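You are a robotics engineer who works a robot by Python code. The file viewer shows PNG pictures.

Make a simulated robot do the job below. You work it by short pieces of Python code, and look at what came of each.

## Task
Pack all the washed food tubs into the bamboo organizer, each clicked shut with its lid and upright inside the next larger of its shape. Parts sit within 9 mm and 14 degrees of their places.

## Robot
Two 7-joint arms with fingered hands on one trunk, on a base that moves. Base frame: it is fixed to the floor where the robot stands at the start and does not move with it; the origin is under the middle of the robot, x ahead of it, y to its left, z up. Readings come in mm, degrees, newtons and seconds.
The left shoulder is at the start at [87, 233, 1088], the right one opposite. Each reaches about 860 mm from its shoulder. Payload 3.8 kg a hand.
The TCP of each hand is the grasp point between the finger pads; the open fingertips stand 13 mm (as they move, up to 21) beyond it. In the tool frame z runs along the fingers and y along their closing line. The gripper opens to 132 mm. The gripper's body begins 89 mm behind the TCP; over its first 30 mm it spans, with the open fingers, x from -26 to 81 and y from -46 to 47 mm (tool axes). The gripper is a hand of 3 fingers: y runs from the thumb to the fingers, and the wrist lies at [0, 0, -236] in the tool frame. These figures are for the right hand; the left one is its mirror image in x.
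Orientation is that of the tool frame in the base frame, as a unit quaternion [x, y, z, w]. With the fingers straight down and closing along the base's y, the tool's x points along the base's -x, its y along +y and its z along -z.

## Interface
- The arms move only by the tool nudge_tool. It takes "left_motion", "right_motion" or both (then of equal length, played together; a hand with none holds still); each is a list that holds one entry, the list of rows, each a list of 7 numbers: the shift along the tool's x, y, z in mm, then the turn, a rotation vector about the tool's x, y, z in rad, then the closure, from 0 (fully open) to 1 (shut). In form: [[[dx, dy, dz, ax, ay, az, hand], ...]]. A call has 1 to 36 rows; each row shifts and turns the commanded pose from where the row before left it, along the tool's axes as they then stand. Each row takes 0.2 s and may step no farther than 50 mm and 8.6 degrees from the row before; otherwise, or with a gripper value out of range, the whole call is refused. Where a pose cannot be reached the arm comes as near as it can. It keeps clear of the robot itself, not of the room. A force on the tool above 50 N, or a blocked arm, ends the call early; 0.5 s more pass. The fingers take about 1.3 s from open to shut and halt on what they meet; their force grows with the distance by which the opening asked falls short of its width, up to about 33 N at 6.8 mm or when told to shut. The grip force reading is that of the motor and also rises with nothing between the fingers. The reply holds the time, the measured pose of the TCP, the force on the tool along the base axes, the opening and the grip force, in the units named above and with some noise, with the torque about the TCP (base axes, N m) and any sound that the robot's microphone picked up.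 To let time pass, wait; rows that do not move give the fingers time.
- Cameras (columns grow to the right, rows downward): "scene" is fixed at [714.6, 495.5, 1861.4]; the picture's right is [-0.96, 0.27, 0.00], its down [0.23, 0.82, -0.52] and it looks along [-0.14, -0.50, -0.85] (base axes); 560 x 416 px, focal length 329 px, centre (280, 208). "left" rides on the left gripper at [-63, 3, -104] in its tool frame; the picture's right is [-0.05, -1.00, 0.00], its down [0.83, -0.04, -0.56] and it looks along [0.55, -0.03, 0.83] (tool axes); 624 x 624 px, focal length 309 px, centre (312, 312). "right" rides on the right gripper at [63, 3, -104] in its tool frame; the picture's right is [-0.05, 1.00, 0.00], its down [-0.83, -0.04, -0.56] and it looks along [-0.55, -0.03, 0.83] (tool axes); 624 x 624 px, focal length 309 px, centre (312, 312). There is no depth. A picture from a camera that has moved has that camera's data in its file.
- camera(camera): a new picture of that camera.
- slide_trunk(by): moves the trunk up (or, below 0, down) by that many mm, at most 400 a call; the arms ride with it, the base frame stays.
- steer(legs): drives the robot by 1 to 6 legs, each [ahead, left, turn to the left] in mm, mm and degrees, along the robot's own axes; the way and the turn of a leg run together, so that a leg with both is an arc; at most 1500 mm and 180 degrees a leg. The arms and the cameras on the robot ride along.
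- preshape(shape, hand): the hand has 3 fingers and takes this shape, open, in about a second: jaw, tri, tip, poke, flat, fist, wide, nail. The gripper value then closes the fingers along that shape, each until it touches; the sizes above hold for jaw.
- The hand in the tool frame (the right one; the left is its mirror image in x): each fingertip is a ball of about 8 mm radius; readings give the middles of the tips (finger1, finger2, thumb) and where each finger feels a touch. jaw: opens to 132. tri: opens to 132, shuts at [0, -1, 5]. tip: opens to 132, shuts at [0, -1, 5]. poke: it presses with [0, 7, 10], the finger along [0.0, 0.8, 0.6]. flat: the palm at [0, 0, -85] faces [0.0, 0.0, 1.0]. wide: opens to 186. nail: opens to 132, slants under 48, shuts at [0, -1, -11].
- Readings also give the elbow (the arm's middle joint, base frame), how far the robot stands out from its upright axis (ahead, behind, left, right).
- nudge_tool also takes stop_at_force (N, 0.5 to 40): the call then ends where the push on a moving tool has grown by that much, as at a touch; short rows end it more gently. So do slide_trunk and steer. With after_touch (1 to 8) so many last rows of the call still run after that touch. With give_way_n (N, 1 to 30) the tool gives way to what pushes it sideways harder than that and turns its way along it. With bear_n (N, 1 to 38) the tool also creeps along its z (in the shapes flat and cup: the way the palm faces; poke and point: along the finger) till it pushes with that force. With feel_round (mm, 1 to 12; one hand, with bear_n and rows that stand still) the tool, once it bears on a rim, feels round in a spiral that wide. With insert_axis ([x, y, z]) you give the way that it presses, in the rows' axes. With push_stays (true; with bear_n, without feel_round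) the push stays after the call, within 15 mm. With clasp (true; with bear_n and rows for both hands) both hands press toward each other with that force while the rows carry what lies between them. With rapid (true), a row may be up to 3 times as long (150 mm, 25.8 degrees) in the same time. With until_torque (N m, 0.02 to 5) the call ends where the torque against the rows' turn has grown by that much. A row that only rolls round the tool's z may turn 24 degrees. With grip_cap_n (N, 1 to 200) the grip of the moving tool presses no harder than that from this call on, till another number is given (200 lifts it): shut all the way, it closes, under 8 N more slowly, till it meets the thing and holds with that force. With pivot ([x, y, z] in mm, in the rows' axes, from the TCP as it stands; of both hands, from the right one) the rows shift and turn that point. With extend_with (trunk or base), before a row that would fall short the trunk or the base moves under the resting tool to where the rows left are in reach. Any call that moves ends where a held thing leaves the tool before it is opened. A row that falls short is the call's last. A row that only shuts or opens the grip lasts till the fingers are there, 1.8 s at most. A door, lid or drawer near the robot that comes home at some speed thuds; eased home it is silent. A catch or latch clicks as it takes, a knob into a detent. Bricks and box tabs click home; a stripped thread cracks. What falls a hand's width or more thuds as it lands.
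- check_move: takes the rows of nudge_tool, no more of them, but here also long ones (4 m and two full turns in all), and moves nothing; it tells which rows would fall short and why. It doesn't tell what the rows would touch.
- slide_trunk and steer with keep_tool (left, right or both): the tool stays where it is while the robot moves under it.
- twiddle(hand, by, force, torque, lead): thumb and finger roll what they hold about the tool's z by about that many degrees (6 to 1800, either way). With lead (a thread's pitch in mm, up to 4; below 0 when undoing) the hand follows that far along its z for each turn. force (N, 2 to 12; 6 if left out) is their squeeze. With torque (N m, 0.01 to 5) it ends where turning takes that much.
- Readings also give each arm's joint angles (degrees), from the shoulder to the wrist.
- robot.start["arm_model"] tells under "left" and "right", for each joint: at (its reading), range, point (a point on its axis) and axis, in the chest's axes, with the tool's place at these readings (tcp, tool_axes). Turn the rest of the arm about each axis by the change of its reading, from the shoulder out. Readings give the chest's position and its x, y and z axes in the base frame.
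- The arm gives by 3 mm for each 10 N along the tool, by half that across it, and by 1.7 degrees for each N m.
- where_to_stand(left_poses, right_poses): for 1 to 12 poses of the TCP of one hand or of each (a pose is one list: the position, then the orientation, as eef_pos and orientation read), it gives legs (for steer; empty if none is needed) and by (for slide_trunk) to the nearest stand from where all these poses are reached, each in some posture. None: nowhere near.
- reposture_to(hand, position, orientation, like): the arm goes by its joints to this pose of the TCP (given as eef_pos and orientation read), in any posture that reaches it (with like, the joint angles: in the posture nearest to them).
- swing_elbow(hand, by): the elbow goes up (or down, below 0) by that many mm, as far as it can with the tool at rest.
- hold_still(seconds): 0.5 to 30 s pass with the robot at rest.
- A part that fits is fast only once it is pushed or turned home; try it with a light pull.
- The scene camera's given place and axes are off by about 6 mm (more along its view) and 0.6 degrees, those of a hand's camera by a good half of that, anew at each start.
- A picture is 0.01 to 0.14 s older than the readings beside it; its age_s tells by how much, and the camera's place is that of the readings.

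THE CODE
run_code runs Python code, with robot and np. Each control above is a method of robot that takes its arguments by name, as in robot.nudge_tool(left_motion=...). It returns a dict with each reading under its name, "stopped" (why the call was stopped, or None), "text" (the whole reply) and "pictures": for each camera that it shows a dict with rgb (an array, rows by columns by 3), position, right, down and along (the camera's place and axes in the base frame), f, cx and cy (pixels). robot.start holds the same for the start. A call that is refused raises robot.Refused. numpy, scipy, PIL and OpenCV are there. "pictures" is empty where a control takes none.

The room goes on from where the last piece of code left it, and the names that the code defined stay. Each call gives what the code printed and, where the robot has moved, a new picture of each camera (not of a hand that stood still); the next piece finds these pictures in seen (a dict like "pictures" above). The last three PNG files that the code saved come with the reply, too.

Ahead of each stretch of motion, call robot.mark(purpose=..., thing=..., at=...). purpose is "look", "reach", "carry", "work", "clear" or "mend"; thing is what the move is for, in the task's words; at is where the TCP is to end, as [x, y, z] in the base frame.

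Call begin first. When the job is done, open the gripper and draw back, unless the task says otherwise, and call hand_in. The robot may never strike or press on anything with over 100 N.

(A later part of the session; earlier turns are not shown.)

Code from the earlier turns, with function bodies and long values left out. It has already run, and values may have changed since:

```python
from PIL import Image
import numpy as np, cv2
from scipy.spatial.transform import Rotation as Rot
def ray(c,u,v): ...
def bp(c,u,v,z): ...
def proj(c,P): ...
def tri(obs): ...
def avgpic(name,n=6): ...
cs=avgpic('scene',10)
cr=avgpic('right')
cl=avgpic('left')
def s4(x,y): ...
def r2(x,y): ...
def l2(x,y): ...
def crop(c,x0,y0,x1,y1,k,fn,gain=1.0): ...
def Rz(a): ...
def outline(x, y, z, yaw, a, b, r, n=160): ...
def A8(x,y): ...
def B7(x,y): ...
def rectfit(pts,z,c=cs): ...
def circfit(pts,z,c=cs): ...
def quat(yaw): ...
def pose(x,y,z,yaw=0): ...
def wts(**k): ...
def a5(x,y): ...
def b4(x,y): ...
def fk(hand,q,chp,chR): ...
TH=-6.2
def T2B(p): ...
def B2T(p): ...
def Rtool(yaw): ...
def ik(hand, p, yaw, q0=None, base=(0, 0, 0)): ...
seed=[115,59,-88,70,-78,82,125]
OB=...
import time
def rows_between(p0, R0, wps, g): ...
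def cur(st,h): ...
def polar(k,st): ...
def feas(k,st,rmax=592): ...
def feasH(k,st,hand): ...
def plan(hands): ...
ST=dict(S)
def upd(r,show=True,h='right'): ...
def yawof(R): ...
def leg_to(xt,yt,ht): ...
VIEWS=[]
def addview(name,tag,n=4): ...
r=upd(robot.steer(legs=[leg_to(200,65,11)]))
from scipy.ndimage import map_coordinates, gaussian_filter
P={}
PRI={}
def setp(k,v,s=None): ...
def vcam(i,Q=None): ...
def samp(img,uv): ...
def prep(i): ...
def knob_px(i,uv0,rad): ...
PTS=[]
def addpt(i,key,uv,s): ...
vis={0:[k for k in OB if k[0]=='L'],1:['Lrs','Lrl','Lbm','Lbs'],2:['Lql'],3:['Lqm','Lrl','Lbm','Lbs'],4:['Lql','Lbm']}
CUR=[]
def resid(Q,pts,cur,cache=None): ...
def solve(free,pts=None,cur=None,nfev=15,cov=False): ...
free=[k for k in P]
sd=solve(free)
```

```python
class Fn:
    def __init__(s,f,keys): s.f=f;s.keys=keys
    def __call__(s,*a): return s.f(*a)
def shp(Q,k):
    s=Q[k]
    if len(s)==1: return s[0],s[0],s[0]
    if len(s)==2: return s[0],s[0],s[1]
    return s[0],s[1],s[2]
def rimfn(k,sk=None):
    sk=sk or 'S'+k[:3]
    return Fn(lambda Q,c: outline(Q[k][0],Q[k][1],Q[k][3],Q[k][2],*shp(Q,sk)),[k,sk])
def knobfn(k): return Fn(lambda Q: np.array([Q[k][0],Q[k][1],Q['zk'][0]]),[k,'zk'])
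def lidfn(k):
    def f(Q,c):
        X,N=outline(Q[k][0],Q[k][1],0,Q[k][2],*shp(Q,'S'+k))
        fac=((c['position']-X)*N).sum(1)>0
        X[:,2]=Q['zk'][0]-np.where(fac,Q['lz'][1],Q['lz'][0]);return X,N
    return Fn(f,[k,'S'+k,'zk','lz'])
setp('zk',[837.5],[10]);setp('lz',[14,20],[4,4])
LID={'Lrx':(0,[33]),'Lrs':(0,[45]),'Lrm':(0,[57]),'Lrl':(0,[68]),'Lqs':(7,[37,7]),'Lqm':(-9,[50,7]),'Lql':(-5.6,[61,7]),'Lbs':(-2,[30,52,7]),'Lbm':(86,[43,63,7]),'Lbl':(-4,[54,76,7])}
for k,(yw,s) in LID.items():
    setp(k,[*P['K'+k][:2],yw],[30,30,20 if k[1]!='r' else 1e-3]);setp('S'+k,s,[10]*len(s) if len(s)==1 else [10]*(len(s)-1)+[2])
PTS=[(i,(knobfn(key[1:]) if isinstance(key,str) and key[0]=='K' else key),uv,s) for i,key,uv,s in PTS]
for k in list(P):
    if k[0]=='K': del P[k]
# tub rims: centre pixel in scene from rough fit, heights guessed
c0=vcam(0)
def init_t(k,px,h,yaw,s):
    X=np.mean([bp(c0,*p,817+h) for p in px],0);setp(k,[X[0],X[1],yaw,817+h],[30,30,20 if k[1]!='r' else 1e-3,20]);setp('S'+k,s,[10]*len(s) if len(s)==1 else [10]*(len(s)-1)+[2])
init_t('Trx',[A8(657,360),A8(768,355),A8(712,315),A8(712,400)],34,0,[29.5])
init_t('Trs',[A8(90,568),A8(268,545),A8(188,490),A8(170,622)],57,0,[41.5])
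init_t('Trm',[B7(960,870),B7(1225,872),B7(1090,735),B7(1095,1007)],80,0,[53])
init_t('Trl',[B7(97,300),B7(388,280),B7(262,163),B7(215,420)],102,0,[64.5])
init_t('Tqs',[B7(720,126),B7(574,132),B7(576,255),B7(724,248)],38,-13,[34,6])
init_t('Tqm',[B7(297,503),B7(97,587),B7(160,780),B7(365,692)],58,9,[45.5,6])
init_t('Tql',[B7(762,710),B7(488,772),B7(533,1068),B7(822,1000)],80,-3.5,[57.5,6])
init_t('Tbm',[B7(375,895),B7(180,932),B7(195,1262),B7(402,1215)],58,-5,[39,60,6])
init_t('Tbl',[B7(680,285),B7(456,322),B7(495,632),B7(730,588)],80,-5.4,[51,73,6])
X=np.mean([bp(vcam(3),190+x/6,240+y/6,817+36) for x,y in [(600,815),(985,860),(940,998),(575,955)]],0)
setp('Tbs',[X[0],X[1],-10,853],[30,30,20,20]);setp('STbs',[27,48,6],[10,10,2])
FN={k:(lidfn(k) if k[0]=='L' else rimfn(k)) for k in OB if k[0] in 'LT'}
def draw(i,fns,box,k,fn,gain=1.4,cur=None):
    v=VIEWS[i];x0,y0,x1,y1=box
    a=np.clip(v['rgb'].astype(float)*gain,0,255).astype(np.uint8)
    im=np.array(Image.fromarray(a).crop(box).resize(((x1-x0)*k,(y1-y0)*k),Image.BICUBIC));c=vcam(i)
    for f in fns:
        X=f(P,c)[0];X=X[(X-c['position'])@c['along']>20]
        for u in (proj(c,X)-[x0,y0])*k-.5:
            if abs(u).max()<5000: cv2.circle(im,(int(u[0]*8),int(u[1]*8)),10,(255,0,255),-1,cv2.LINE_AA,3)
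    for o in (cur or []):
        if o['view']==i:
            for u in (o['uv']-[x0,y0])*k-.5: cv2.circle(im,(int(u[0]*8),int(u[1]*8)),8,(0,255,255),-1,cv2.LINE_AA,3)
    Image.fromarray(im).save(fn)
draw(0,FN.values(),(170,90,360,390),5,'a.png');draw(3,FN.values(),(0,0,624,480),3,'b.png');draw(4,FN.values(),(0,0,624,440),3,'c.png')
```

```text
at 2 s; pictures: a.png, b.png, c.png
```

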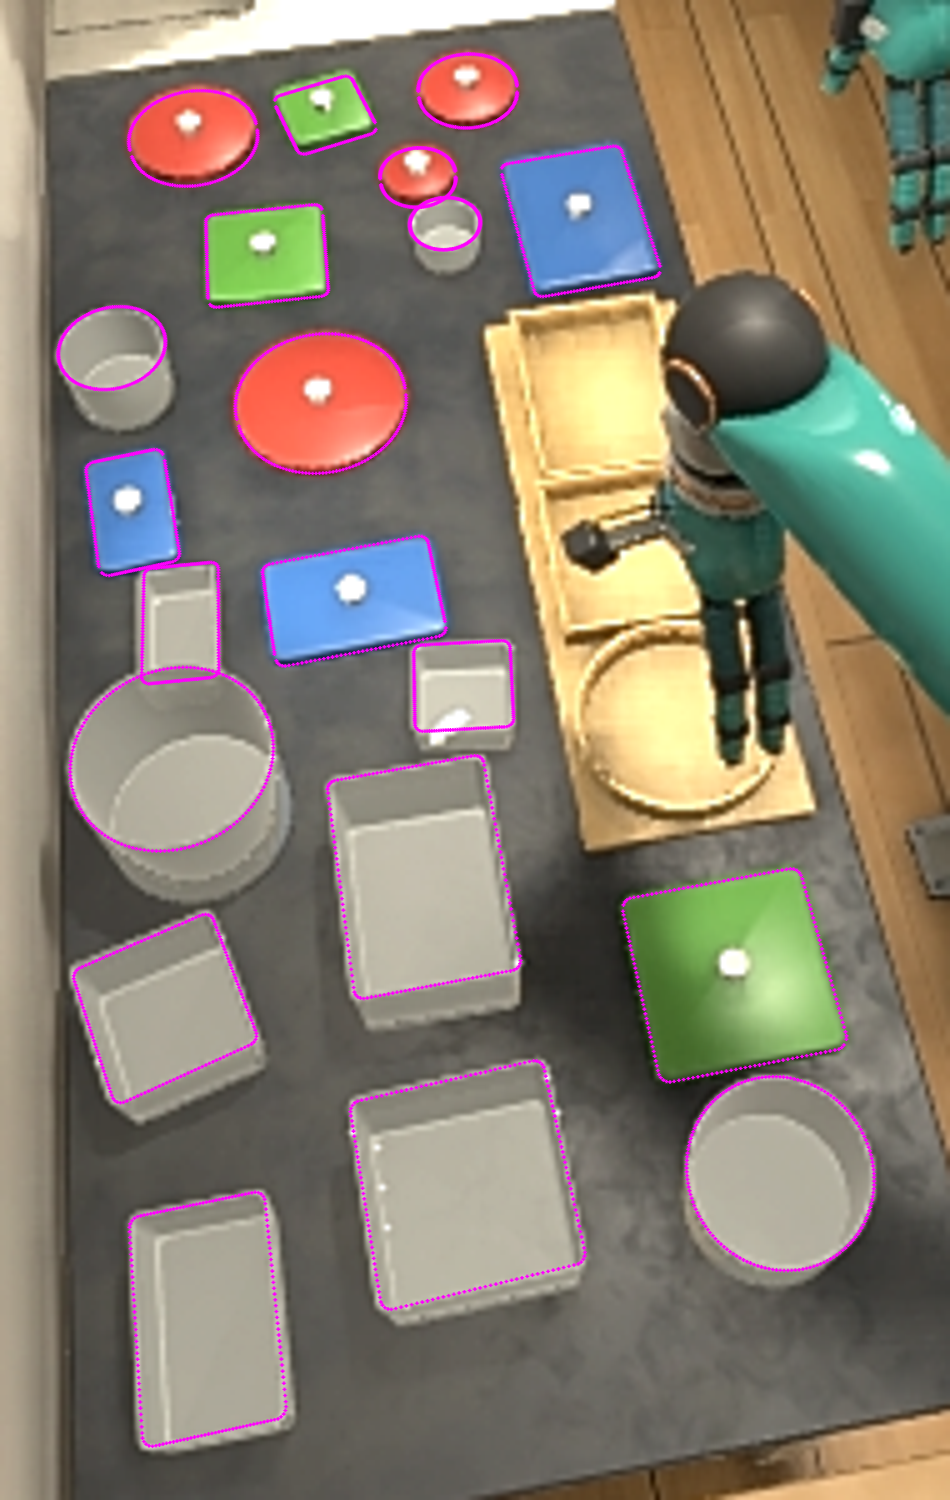

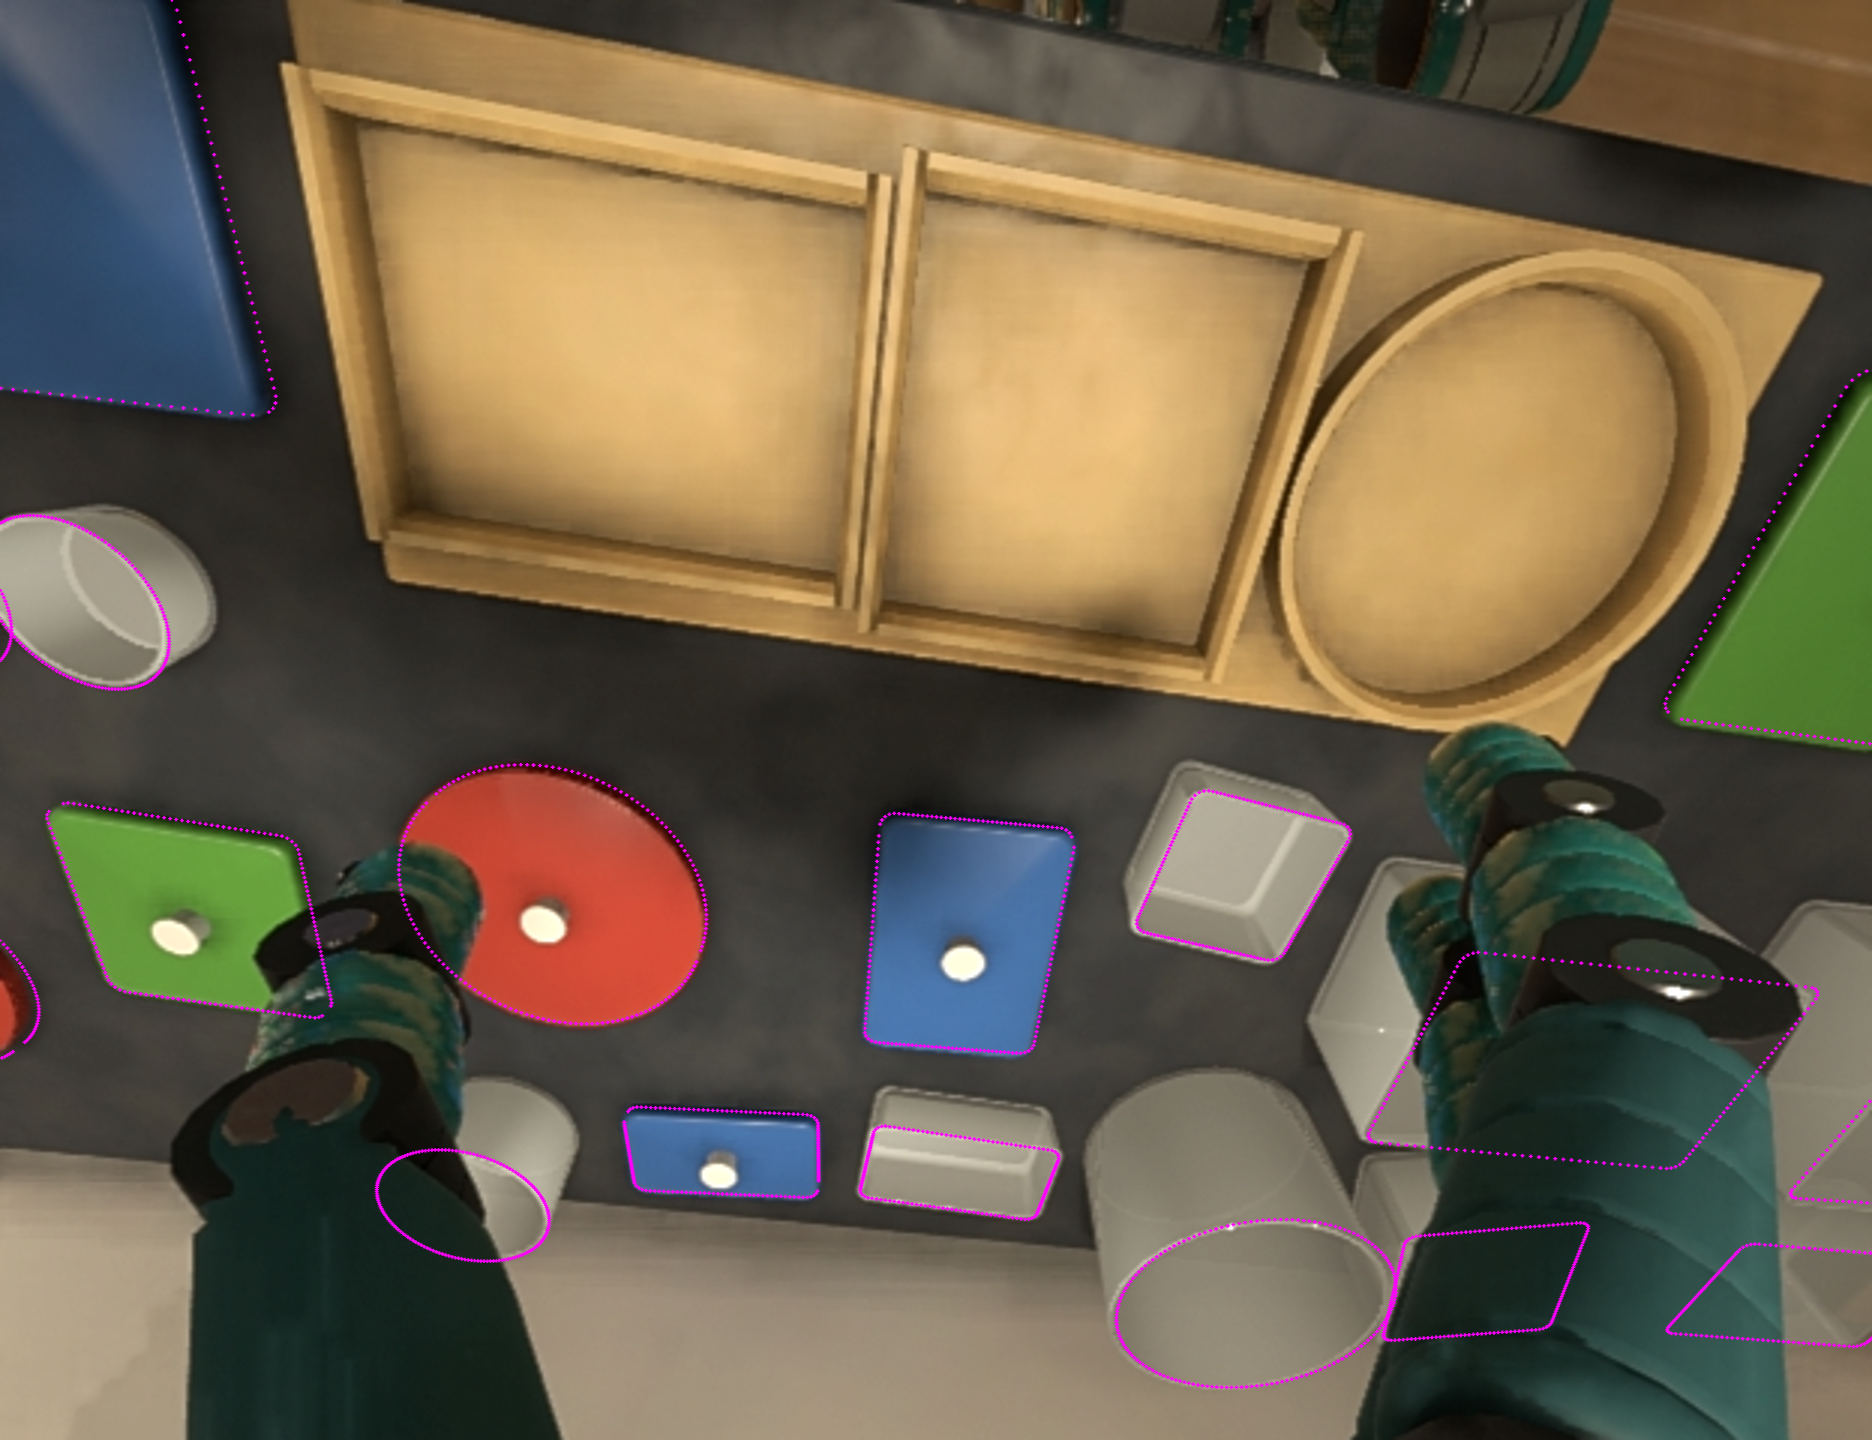

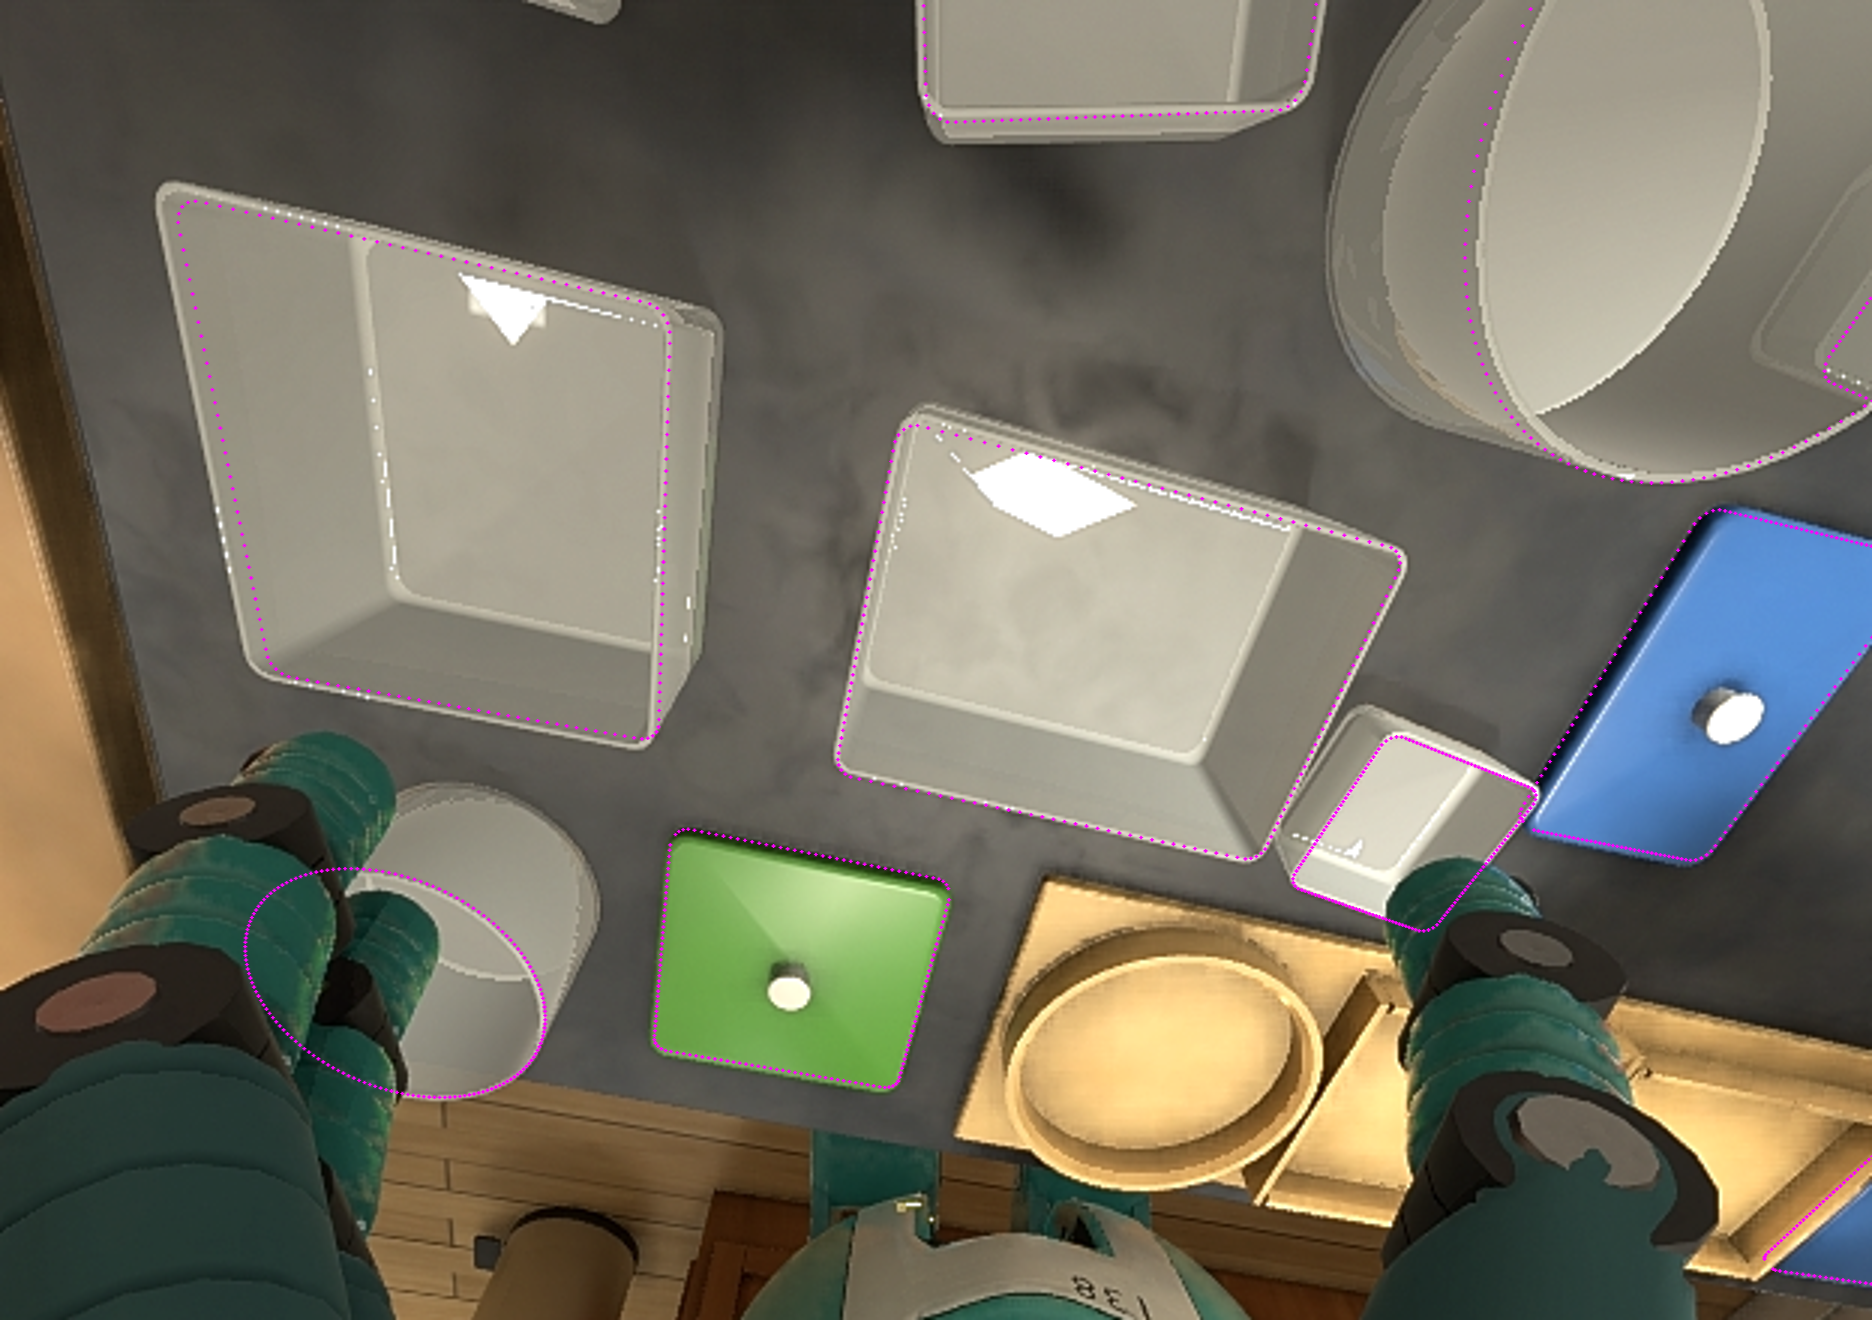

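```python
def curve_px(i,f):
    c=vcam(i);X,N=f(P,c);dep=(X-c['position'])@c['along']
    uv=proj(c,X);Tn=np.cross([0,0,1.],N);t=proj(c,X+.2*Tn)-uv;t/=np.linalg.norm(t,axis=1)[:,None]+1e-9
    n=np.c_[t[:,1],-t[:,0]];o=proj(c,X+.2*N)-uv;sg=(n*o).sum(1);n*=np.sign(sg)[:,None]
    H,W=VIEWS[i]['rgb'].shape[:2]
    ok=(dep>30)&(uv[:,0]>4)&(uv[:,0]<W-4)&(uv[:,1]>4)&(uv[:,1]<H-4)
    return uv,n,t,abs(sg)/.2,ok
def detect(i,k,w,f=None,kind=None,mask=None):
    f=f or FN[k];v=prep(i);uv,n,t,ppm,ok=curve_px(i,f)
    if ok.sum()<8: return None
    s=np.arange(-w,w+.01,.2);kind=kind or k[0]
    def prof(img,d=0):
        U=uv[:,None]+(s[None,:,None]+np.reshape(d,(-1,1,1)))*n[:,None]
        return (samp(img,U)+samp(img,U+t[:,None])+samp(img,U-t[:,None]))/3
    if kind=='T':
        d=np.maximum(1.5,1.5*ppm);g0,ga,gb=prof(v['g']),prof(v['g'],d),prof(v['g'],-d)
        R=g0-.75*np.maximum(ga,gb)-.25*np.minimum(ga,gb);q=g0-np.maximum(ga,gb)
        j=(R*(1-.3*(s/w)**2)).argmax(1);ar=np.arange(len(uv));U=uv+s[j][:,None]*n
        col=np.stack([samp(a,U) for a in v['ch']],1)
        ok&=(q[ar,j]>2.5)&(col.max(1)-col.min(1)<.25*col.max(1))&(col.mean(1)>70)
    else:
        ci={'r':0,'q':1,'b':2}[k[1]]
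        if 'c%d'%ci not in v:
            a=v['ch'];o=[a[m] for m in range(3) if m!=ci]
            v['c%d'%ci]=(a[ci]-np.maximum(*o))/(a[0]+a[1]+a[2]+150)
        im=v['c%d'%ci];ga,gb=prof(im,-.7),prof(im,.7);R=ga-gb
        j=(R*(1-.3*(s/w)**2)).argmax(1);ar=np.arange(len(uv));U=uv+s[j][:,None]*n
        col=np.stack([samp(a,U+2.5*n) for a in v['ch']],1)
        ok&=(R[ar,j]>.02)&(samp(im,U-2.5*n)>.06)&(col[:,1]<col[:,0]*1.15+3)
    ok&=(j>0)&(j<len(s)-1)
    if mask is not None: ok&=mask(U)
    if ok.sum()<8: return None
    L=np.linalg.norm(np.diff(uv[ok],axis=0),axis=1);L=np.minimum(L,10).sum()
    sig=(.5 if kind=='T' else .8)*np.sqrt(ok.sum()/min(12,max(3,L/12)))*(1.0 if v['name']=='scene' else .7)
    return dict(view=i,k=k,fn=f,keys=f.keys,idx=np.where(ok)[0],uv=U[ok],n=n[ok],s=sig,rob=max(.5,w/5))
def redetect(pairs,w):
    global CUR
    ps=set(pairs);CUR=[o for o in CUR if (o['view'],o['k']) not in ps]
    for i,k in pairs:
        o=detect(i,k,w*(.4 if VIEWS[i]['name']=='scene' else 1)+(.6 if VIEWS[i]['name']=='scene' else 0))
        if o: CUR.append(o)
def report(views=None):
    for o,r in zip(CUR,resid(P,[],CUR)):
        if views is None or o['view'] in views: print('%d %s n%d %.2f;'%(o['view'],o['k'],len(r),np.median(abs(r))*o['s']),end=' ')
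    print()
for i in range(5):
    if VIEWS[i]['name']!='scene': setp('v%d'%i,[0]*6,[.4,.4,.4,.06,.06,.06])
pairs=[(0,k) for k in FN]+[(1,k) for k in ['Lrs','Lbl','Lrl','Lbm','Lbs','Lqm','Trx','Trs','Tbs','Tqs']]+[(2,k) for k in ['Lql','Trm','Tqs']]+[(3,k) for k in ['Lbl','Lqm','Lrl','Lbm','Lbs','Lql','Trx','Trs','Tbs','Tqs','Trl']]+[(4,k) for k in ['Lql','Lbm','Tql','Tbl','Tqs','Trm','Trl','Tqm']]
t0=time.time()
for w in (7,5,3,2):
    redetect(pairs,w);sd=solve(list(P),nfev=3)
print(time.time()-t0);report()
for k in P: print(k,P[k],sd[k])
draw(3,FN.values(),(0,0,624,480),3,'b.png',cur=CUR);draw(4,FN.values(),(0,0,624,440),3,'c.png',cur=CUR)
```

```text
16.66560387611389
0 Lrx n158 0.00; 0 Lrs n160 0.01; 0 Lrm n160 0.00; 0 Lrl n160 0.21; 0 Lqs n150 0.20; 0 Lqm n160 0.40; 0 Lql n160 0.21; 0 Lbs n160 0.20; 0 Lbm n158 0.24; 0 Lbl n154 0.40; 0 Trx n110 0.20; 0 Trs n99 0.22; 0 Trm n130 0.19; 0 Trl n103 0.21; 0 Tqs n56 0.20; 0 Tqm n65 0.19; 0 Tql n106 0.18; 0 Tbs n51 0.21; 0 Tbm n128 0.19; 0 Tbl n82 0.20; 1 Lrs n131 0.19; 1 Lbl n128 0.01; 1 Lrl n160 0.20; 1 Lbm n150 0.02; 1 Lbs n126 0.21; 1 Lqm n92 0.19; 1 Trx n106 0.20; 1 Trs n124 0.01; 1 Tbs n64 0.18; 1 Tqs n132 0.23; 2 Lql n160 0.21; 2 Trm n60 0.18; 2 Tqs n87 0.21; 3 Lbl n16 0.12; 3 Lqm n124 0.19; 3 Lrl n131 0.19; 3 Lbm n132 0.20; 3 Lbs n154 0.20; 3 Lql n66 0.22; 3 Trx n114 0.01; 3 Trs n63 0.03; 3 Tbs n140 0.02; 3 Tqs n128 0.18; 3 Trl n149 0.01; 4 Lql n160 0.39; 4 Lbm n124 0.19; 4 Tql n159 0.05; 4 Tbl n144 0.02; 4 Tqs n110 0.20; 4 Trm n84 0.17; 4 Trl n65 0.16; 4 Tqm n54 0.20; 
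cal_scene [ -0.67  -5.62 -10.6   -0.28  -0.42   0.88] [3.18 2.8  3.21 0.12 0.15 0.14]
cal_right [ 2.37 -2.96 -3.38 -0.13  0.06 -0.03] [2.11 2.2  2.28 0.09 0.11 0.12]
cal_left [ 0.3  -4.17 -1.24  0.35  0.09  0.2 ] [1.96 2.09 2.24 0.13 0.12 0.12]
o_nl [427.04 107.61 825.58] [2.09 2.01 2.48]
o_fl [586.84  89.72 825.48] [2.12 2.02 2.94]
o_nr [ 374.26 -352.54  827.69] [19.25 14.83 43.83]
o_fr [ 532.17 -371.66  825.97] [2.57 3.39 4.68]
zk [837.34] [2.36]
lz [11.97 19.58] [0.31 0.38]
Lrx [ 542.47 -562.05    0.  ] [2.85 3.13 0.  ]
SLrx [33.57] [2.22]
Lrs [ 472.63 -652.17    0.  ] [2.73 3.   0.  ]
SLrs [45.15] [0.42]
Lrm [ 724.36 -670.66    0.  ] [3.06 3.45 0.  ]
SLrm [58.33] [1.75]
Lrl [ 677.65 -340.57    0.  ] [2.41 2.33 0.  ]
SLrl [69.18] [0.31]
Lqs [ 604.36 -663.53    4.76] [3.   3.41 5.73]
SLqs [40.2   7.05] [1.96 1.99]
Lqm [ 689.01 -507.75   -9.18] [2.63 2.69 0.56]
SLqm [50.31  7.73] [0.36 1.64]
Lql [519.61 196.45  -6.01] [2.05 1.96 0.28]
SLql [62.19  8.79] [0.25 1.18]
Lbs [ 839.72 -278.46   -2.56] [2.54 2.35 0.84]
SLbs [31.78 53.61  7.93] [0.62 0.36 1.74]
Lbm [ 693.43 -151.7    84.98] [2.24 2.11 0.36]
SLbm [43.39 65.66  8.66] [0.27 0.29 1.46]
Lbl [ 421.51 -472.08   -5.01] [2.47 2.53 0.37]
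SLbl [54.97 76.76  7.93] [0.32 0.45 1.38]
Trx [ 538.73 -470.66    0.    849.51] [2.51 2.51 0.   2.44]
STrx [27.93] [0.16]
Trs [ 827.49 -397.91    0.    871.93] [2.84 2.55 0.   2.53]
STrs [39.94] [0.28]
Trm [545.31 335.39   0.   896.56] [2.05 2.   0.   2.35]
STrm [51.9] [0.25]
Trl [833.26 -12.66   0.   918.8 ] [2.24 2.07 0.   2.32]
STrl [64.31] [0.23]
Tqs [636.66 -41.01 -13.88 853.11] [2.12 2.   0.28 2.34]
STqs [34.23  7.34] [0.11 0.76]
Tqm [871.38 133.48   8.18 878.79] [2.58 2.12 0.2  4.96]
STqm [46.17  6.74] [0.7  0.62]
Tql [719.74 290.86  -4.47 901.38] [2.1  2.07 0.2  2.63]
STql [58.14  6.7 ] [0.32 0.73]
Tbm [877.69 314.53  -6.1  875.6 ] [ 3.94  4.21  0.93 19.54]
STbm [38.81 60.78  6.51] [1.   1.33 1.81]
Tbl [698.86 103.1   -6.55 899.52] [2.19 2.06 0.24 3.45]
STbl [49.61 72.46  5.61] [0.51 0.72 1.06]
Tbs [ 821.14 -148.61   -8.34  849.05] [2.62 2.19 0.61 2.56]
STbs [26.46 48.8   6.31] [0.34 0.32 1.38]
v1 [-0.09 -0.29 -0.01  0.03 -0.03 -0.02] [0.38 0.37 0.36 0.05 0.05 0.05]
v2 [ 0.09 -0.25 -0.46  0.04  0.06 -0.08] [0.37 0.36 0.36 0.06 0.05 0.05]
v3 [ 0.13  0.24 -0.03 -0.04  0.04  0.02] [0.37 0.36 0.36 0.05 0.05 0.05]
v4 [-0.09  0.17  0.45 -0.03 -0.05  0.08] [0.37 0.37 0.36 0.06 0.05 0.05]
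at 2 s; pictures: b.png, c.png
```

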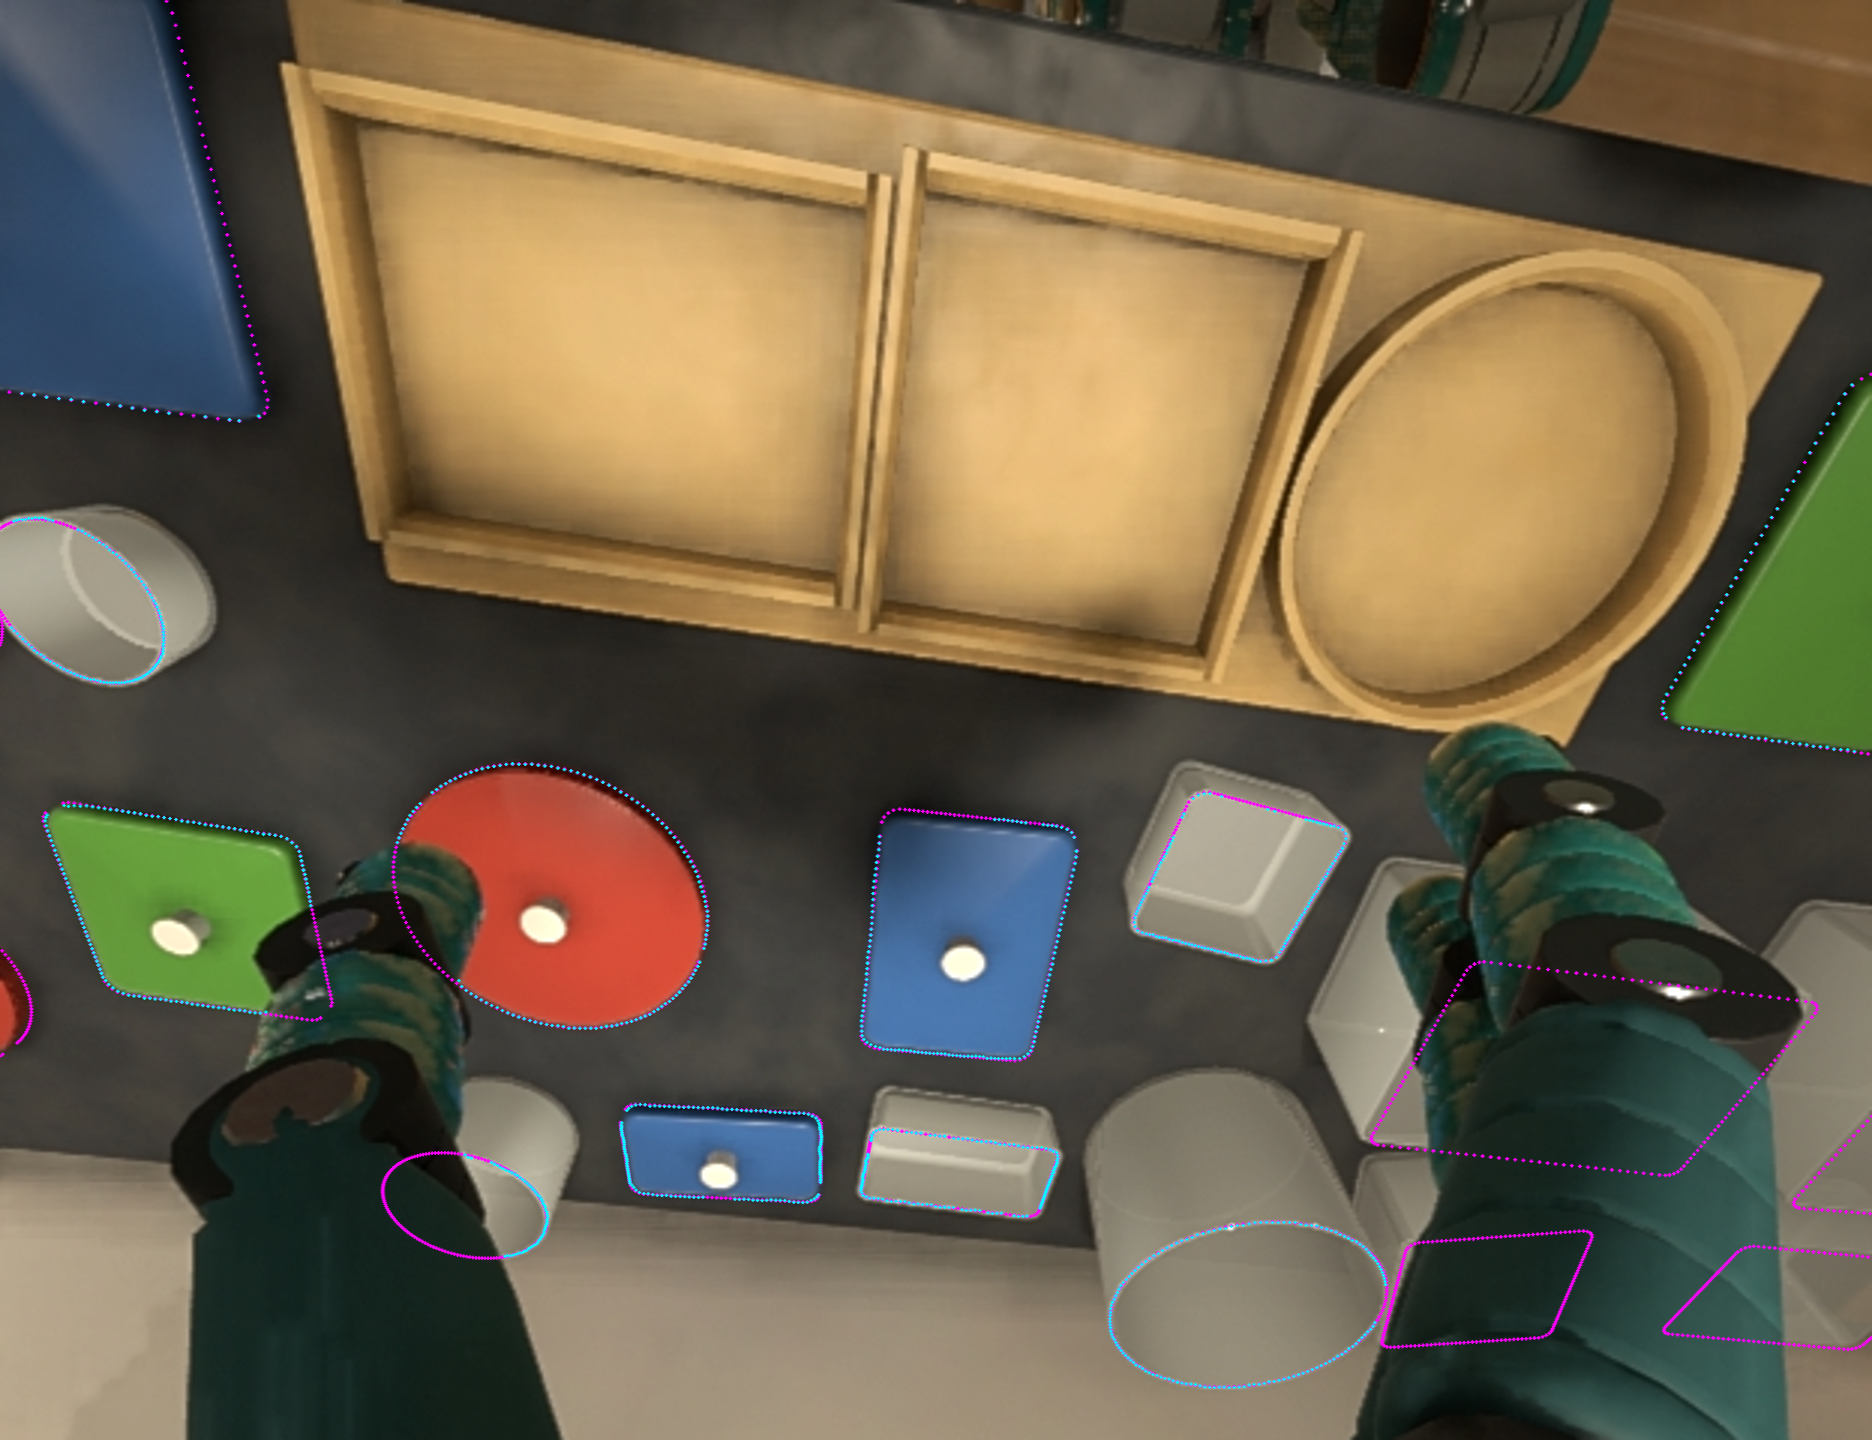

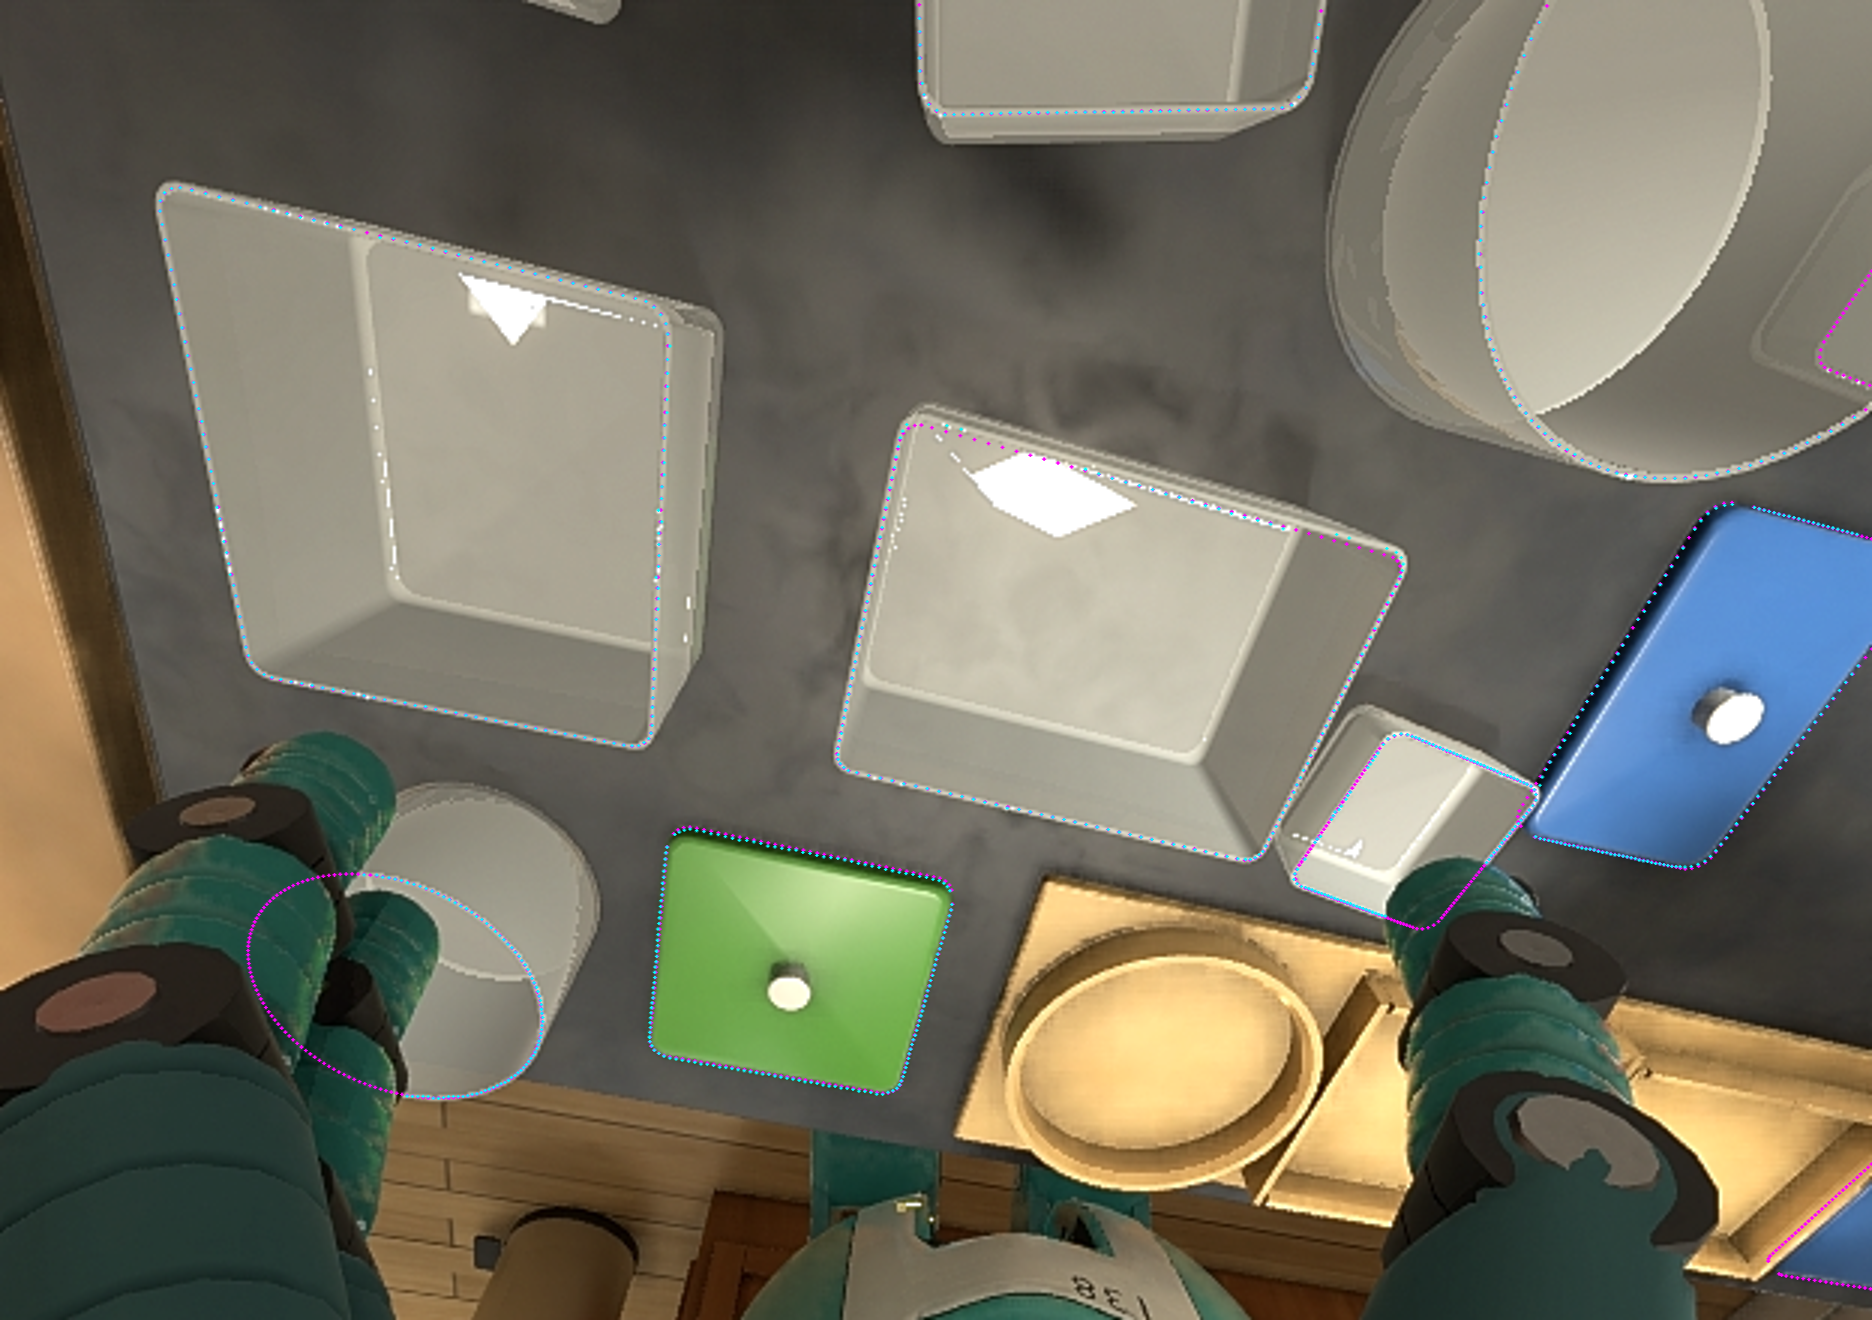

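```python
import inspect
def pickpeak(R,s,w):
    lm=np.zeros_like(R,bool);lm[:,1:-1]=(R[:,1:-1]>=R[:,:-2])&(R[:,1:-1]>R[:,2:])
    sc=np.where(lm,np.maximum(R,1e-6)*(1-.5*(s/w)**2),-1);j=sc.argmax(1);ar=np.arange(len(R));good=sc[ar,j]>0
    # centroid of the top of the peak
    W=np.clip(R-.7*R[ar,j][:,None],0,None)*(abs(s[None]-s[j][:,None])<1.6)
    return j,(W*s).sum(1)/(W.sum(1)+1e-12),good
def detect(i,k,w,f=None,kind=None,mask=None):
    f=f or FN[k];v=prep(i);uv,n,t,ppm,ok=curve_px(i,f)
    if ok.sum()<8: return None
    s=np.arange(-w-1,w+1.01,.2);kind=kind or k[0];ar=np.arange(len(uv))
    def prof(img,d=0):
        U=uv[:,None]+(s[None,:,None]+np.reshape(d,(-1,1,1)))*n[:,None]
        return (samp(img,U)+samp(img,U+t[:,None])+samp(img,U-t[:,None]))/3
    if kind=='T':
        d=np.maximum(1.5,1.5*ppm);g0,ga,gb=prof(v['g']),prof(v['g'],d),prof(v['g'],-d)
        R=g0-.8*np.maximum(ga,gb)-.2*np.minimum(ga,gb);q=g0-np.maximum(ga,gb)
        j,sj,good=pickpeak(R,s,w+1);U=uv+sj[:,None]*n
        col=np.stack([samp(a,U) for a in v['ch']],1)
        ok&=good&(q[ar,j]>2.5)&(col.max(1)-col.min(1)<.25*col.max(1))&(col.mean(1)>70)&(col.mean(1)<205)
    else:
        ci={'r':0,'q':1,'b':2}[k[1]]
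        if 'c%d'%ci not in v:
            a=v['ch'];o=[a[m] for m in range(3) if m!=ci]
            v['c%d'%ci]=(a[ci]-np.maximum(*o))/(a[0]+a[1]+a[2]+150)
        im=v['c%d'%ci];ga,gb=prof(im,-.7),prof(im,.7);R=ga-gb
        j,sj,good=pickpeak(R,s,w+1);U=uv+sj[:,None]*n
        col=np.stack([samp(a,U+2.5*n) for a in v['ch']],1)
        ok&=good&(R[ar,j]>.02)&(samp(im,U-2.5*n)>.06)&(col[:,1]<col[:,0]*1.15+3)
    ok&=abs(sj)<w
    if mask is not None: ok&=mask(U)
    if ok.sum()<8: return None
    L=np.linalg.norm(np.diff(uv[ok],axis=0),axis=1);L=np.minimum(L,10).sum()
    sig=(.5 if kind=='T' else .8)*np.sqrt(ok.sum()/min(12,max(3,L/12)))*(1.0 if v['name']=='scene' else .7)
    return dict(view=i,k=k,fn=f,keys=f.keys,idx=np.where(ok)[0],uv=U[ok],n=n[ok],s=sig,rob=max(.5,w/5))
P['STbl'][:]=[50.7,72.8,7];P['Tbl'][:]=[700,103,-6,898];P['Tqm'][2]=9.5;P['Tqm'][3]=877
for w in (3,2):
    redetect(pairs,w);sd=solve(list(P),nfev=3)
report()
for k in P:
    if k[0] in 'Tc' or k[:2]=='ST': print(k,P[k])
c=vcam(4)
for z in (850,900,950): print('wood',B2T(bp(c,50/3,560/3,z)),B2T(bp(vcam(0),300,392,z)),B2T(bp(vcam(0),400,378,z)))
def base(): return tuple(ST['robot x, y, heading'])
tgt=np.array([*P['Lrx'][:2],985.]);q,e,el=ik('right',tgt,TH,seed,base());print(q,e,el)
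robot.mark(purpose='reach',thing='lid of the smallest round tub',at=[542,-562,840])
r=upd(robot.reposture_to(hand='right',position=tgt.tolist(),orientation=quat(TH),like=q.tolist()))
print(addview('right','over Lrx'))
```

```text
0 Lrx n160 0.13; 0 Lrs n160 0.09; 0 Lrm n160 0.06; 0 Lrl n160 0.23; 0 Lqs n153 0.19; 0 Lqm n160 0.49; 0 Lql n160 0.32; 0 Lbs n160 0.32; 0 Lbm n158 0.40; 0 Lbl n144 0.47; 0 Trx n115 0.31; 0 Trs n105 0.31; 0 Trm n136 0.17; 0 Trl n106 0.36; 0 Tqs n50 0.23; 0 Tqm n66 0.12; 0 Tql n106 0.15; 0 Tbs n51 0.20; 0 Tbm n128 0.13; 0 Tbl n82 0.19; 1 Lrs n131 0.19; 1 Lbl n128 0.10; 1 Lrl n160 0.20; 1 Lbm n150 0.11; 1 Lbs n127 0.32; 1 Lqm n92 0.20; 1 Trx n106 0.19; 1 Trs n124 0.09; 1 Tbs n64 0.12; 1 Tqs n135 0.31; 2 Lql n160 0.31; 2 Trm n60 0.13; 2 Tqs n86 0.17; 3 Lbl n19 0.15; 3 Lqm n124 0.13; 3 Lrl n131 0.12; 3 Lbm n132 0.22; 3 Lbs n154 0.13; 3 Lql n67 0.24; 3 Trx n114 0.06; 3 Trs n65 0.11; 3 Tbs n146 0.09; 3 Tqs n127 0.13; 3 Trl n153 0.09; 4 Lql n160 0.41; 4 Lbm n125 0.21; 4 Tql n159 0.12; 4 Tbl n140 0.06; 4 Tqs n107 0.17; 4 Trm n84 0.10; 4 Trl n65 0.10; 4 Tqm n54 0.06; 
cal_scene [ -1.13  -6.19 -10.91  -0.3   -0.39   0.89]
cal_right [ 2.46 -3.08 -3.35 -0.14  0.06 -0.01]
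cal_left [ 0.16 -4.23 -1.24  0.33  0.1   0.2 ]
Trx [ 538.71 -470.66    0.    849.29]
STrx [27.88]
Trs [ 827.41 -397.87    0.    871.92]
STrs [39.94]
Trm [545.21 335.39   0.   896.52]
STrm [51.84]
Trl [833.3  -12.64   0.   918.77]
STrl [64.34]
Tqs [636.6  -40.99 -13.85 853.05]
STqs [34.21  7.46]
Tqm [871.14 133.56   8.16 879.06]
STqm [46.05  6.68]
Tql [719.66 290.75  -4.49 901.62]
STql [58.03  6.55]
Tbm [877.75 314.54  -6.18 875.6 ]
STbm [38.81 60.71  6.52]
Tbl [699.47 102.91  -6.46 898.76]
STbl [50.63 72.65  6.19]
Tbs [ 821.37 -148.61   -8.31  848.81]
STbs [26.35 48.75  6.41]
wood [624.47 514.37 850.  ] [612.74 543.91 850.  ] [334.68 559.57 850.  ]
wood [644.73 473.24 900.  ] [614.96 545.18 900.  ] [350.47 560.08 900.  ]
wood [665.   432.11 950.  ] [617.17 546.45 950.  ] [366.27 560.59 950.  ]
[116.78 134.24 -85.41  94.14 -75.    99.37  87.38] 0.0021775495823289437 [ 257.75 -488.94 1165.27]
t 6.1 stop: None | p [ 543.8 -561.2  984.8] yaw -6.3 tilt [0.24 0.1 ] F [-0.6, -0.1, -0.4] T [-0.01, -0.01, 0.02] gap 131.8 grip 0.1
   q [110.5, 135.1, -82.6, 94.9, -72.2, 96.3, 87.1] elb [256.8, -486.4, 1179.2] {}
6
at 6 s; pictures: scene, right
```

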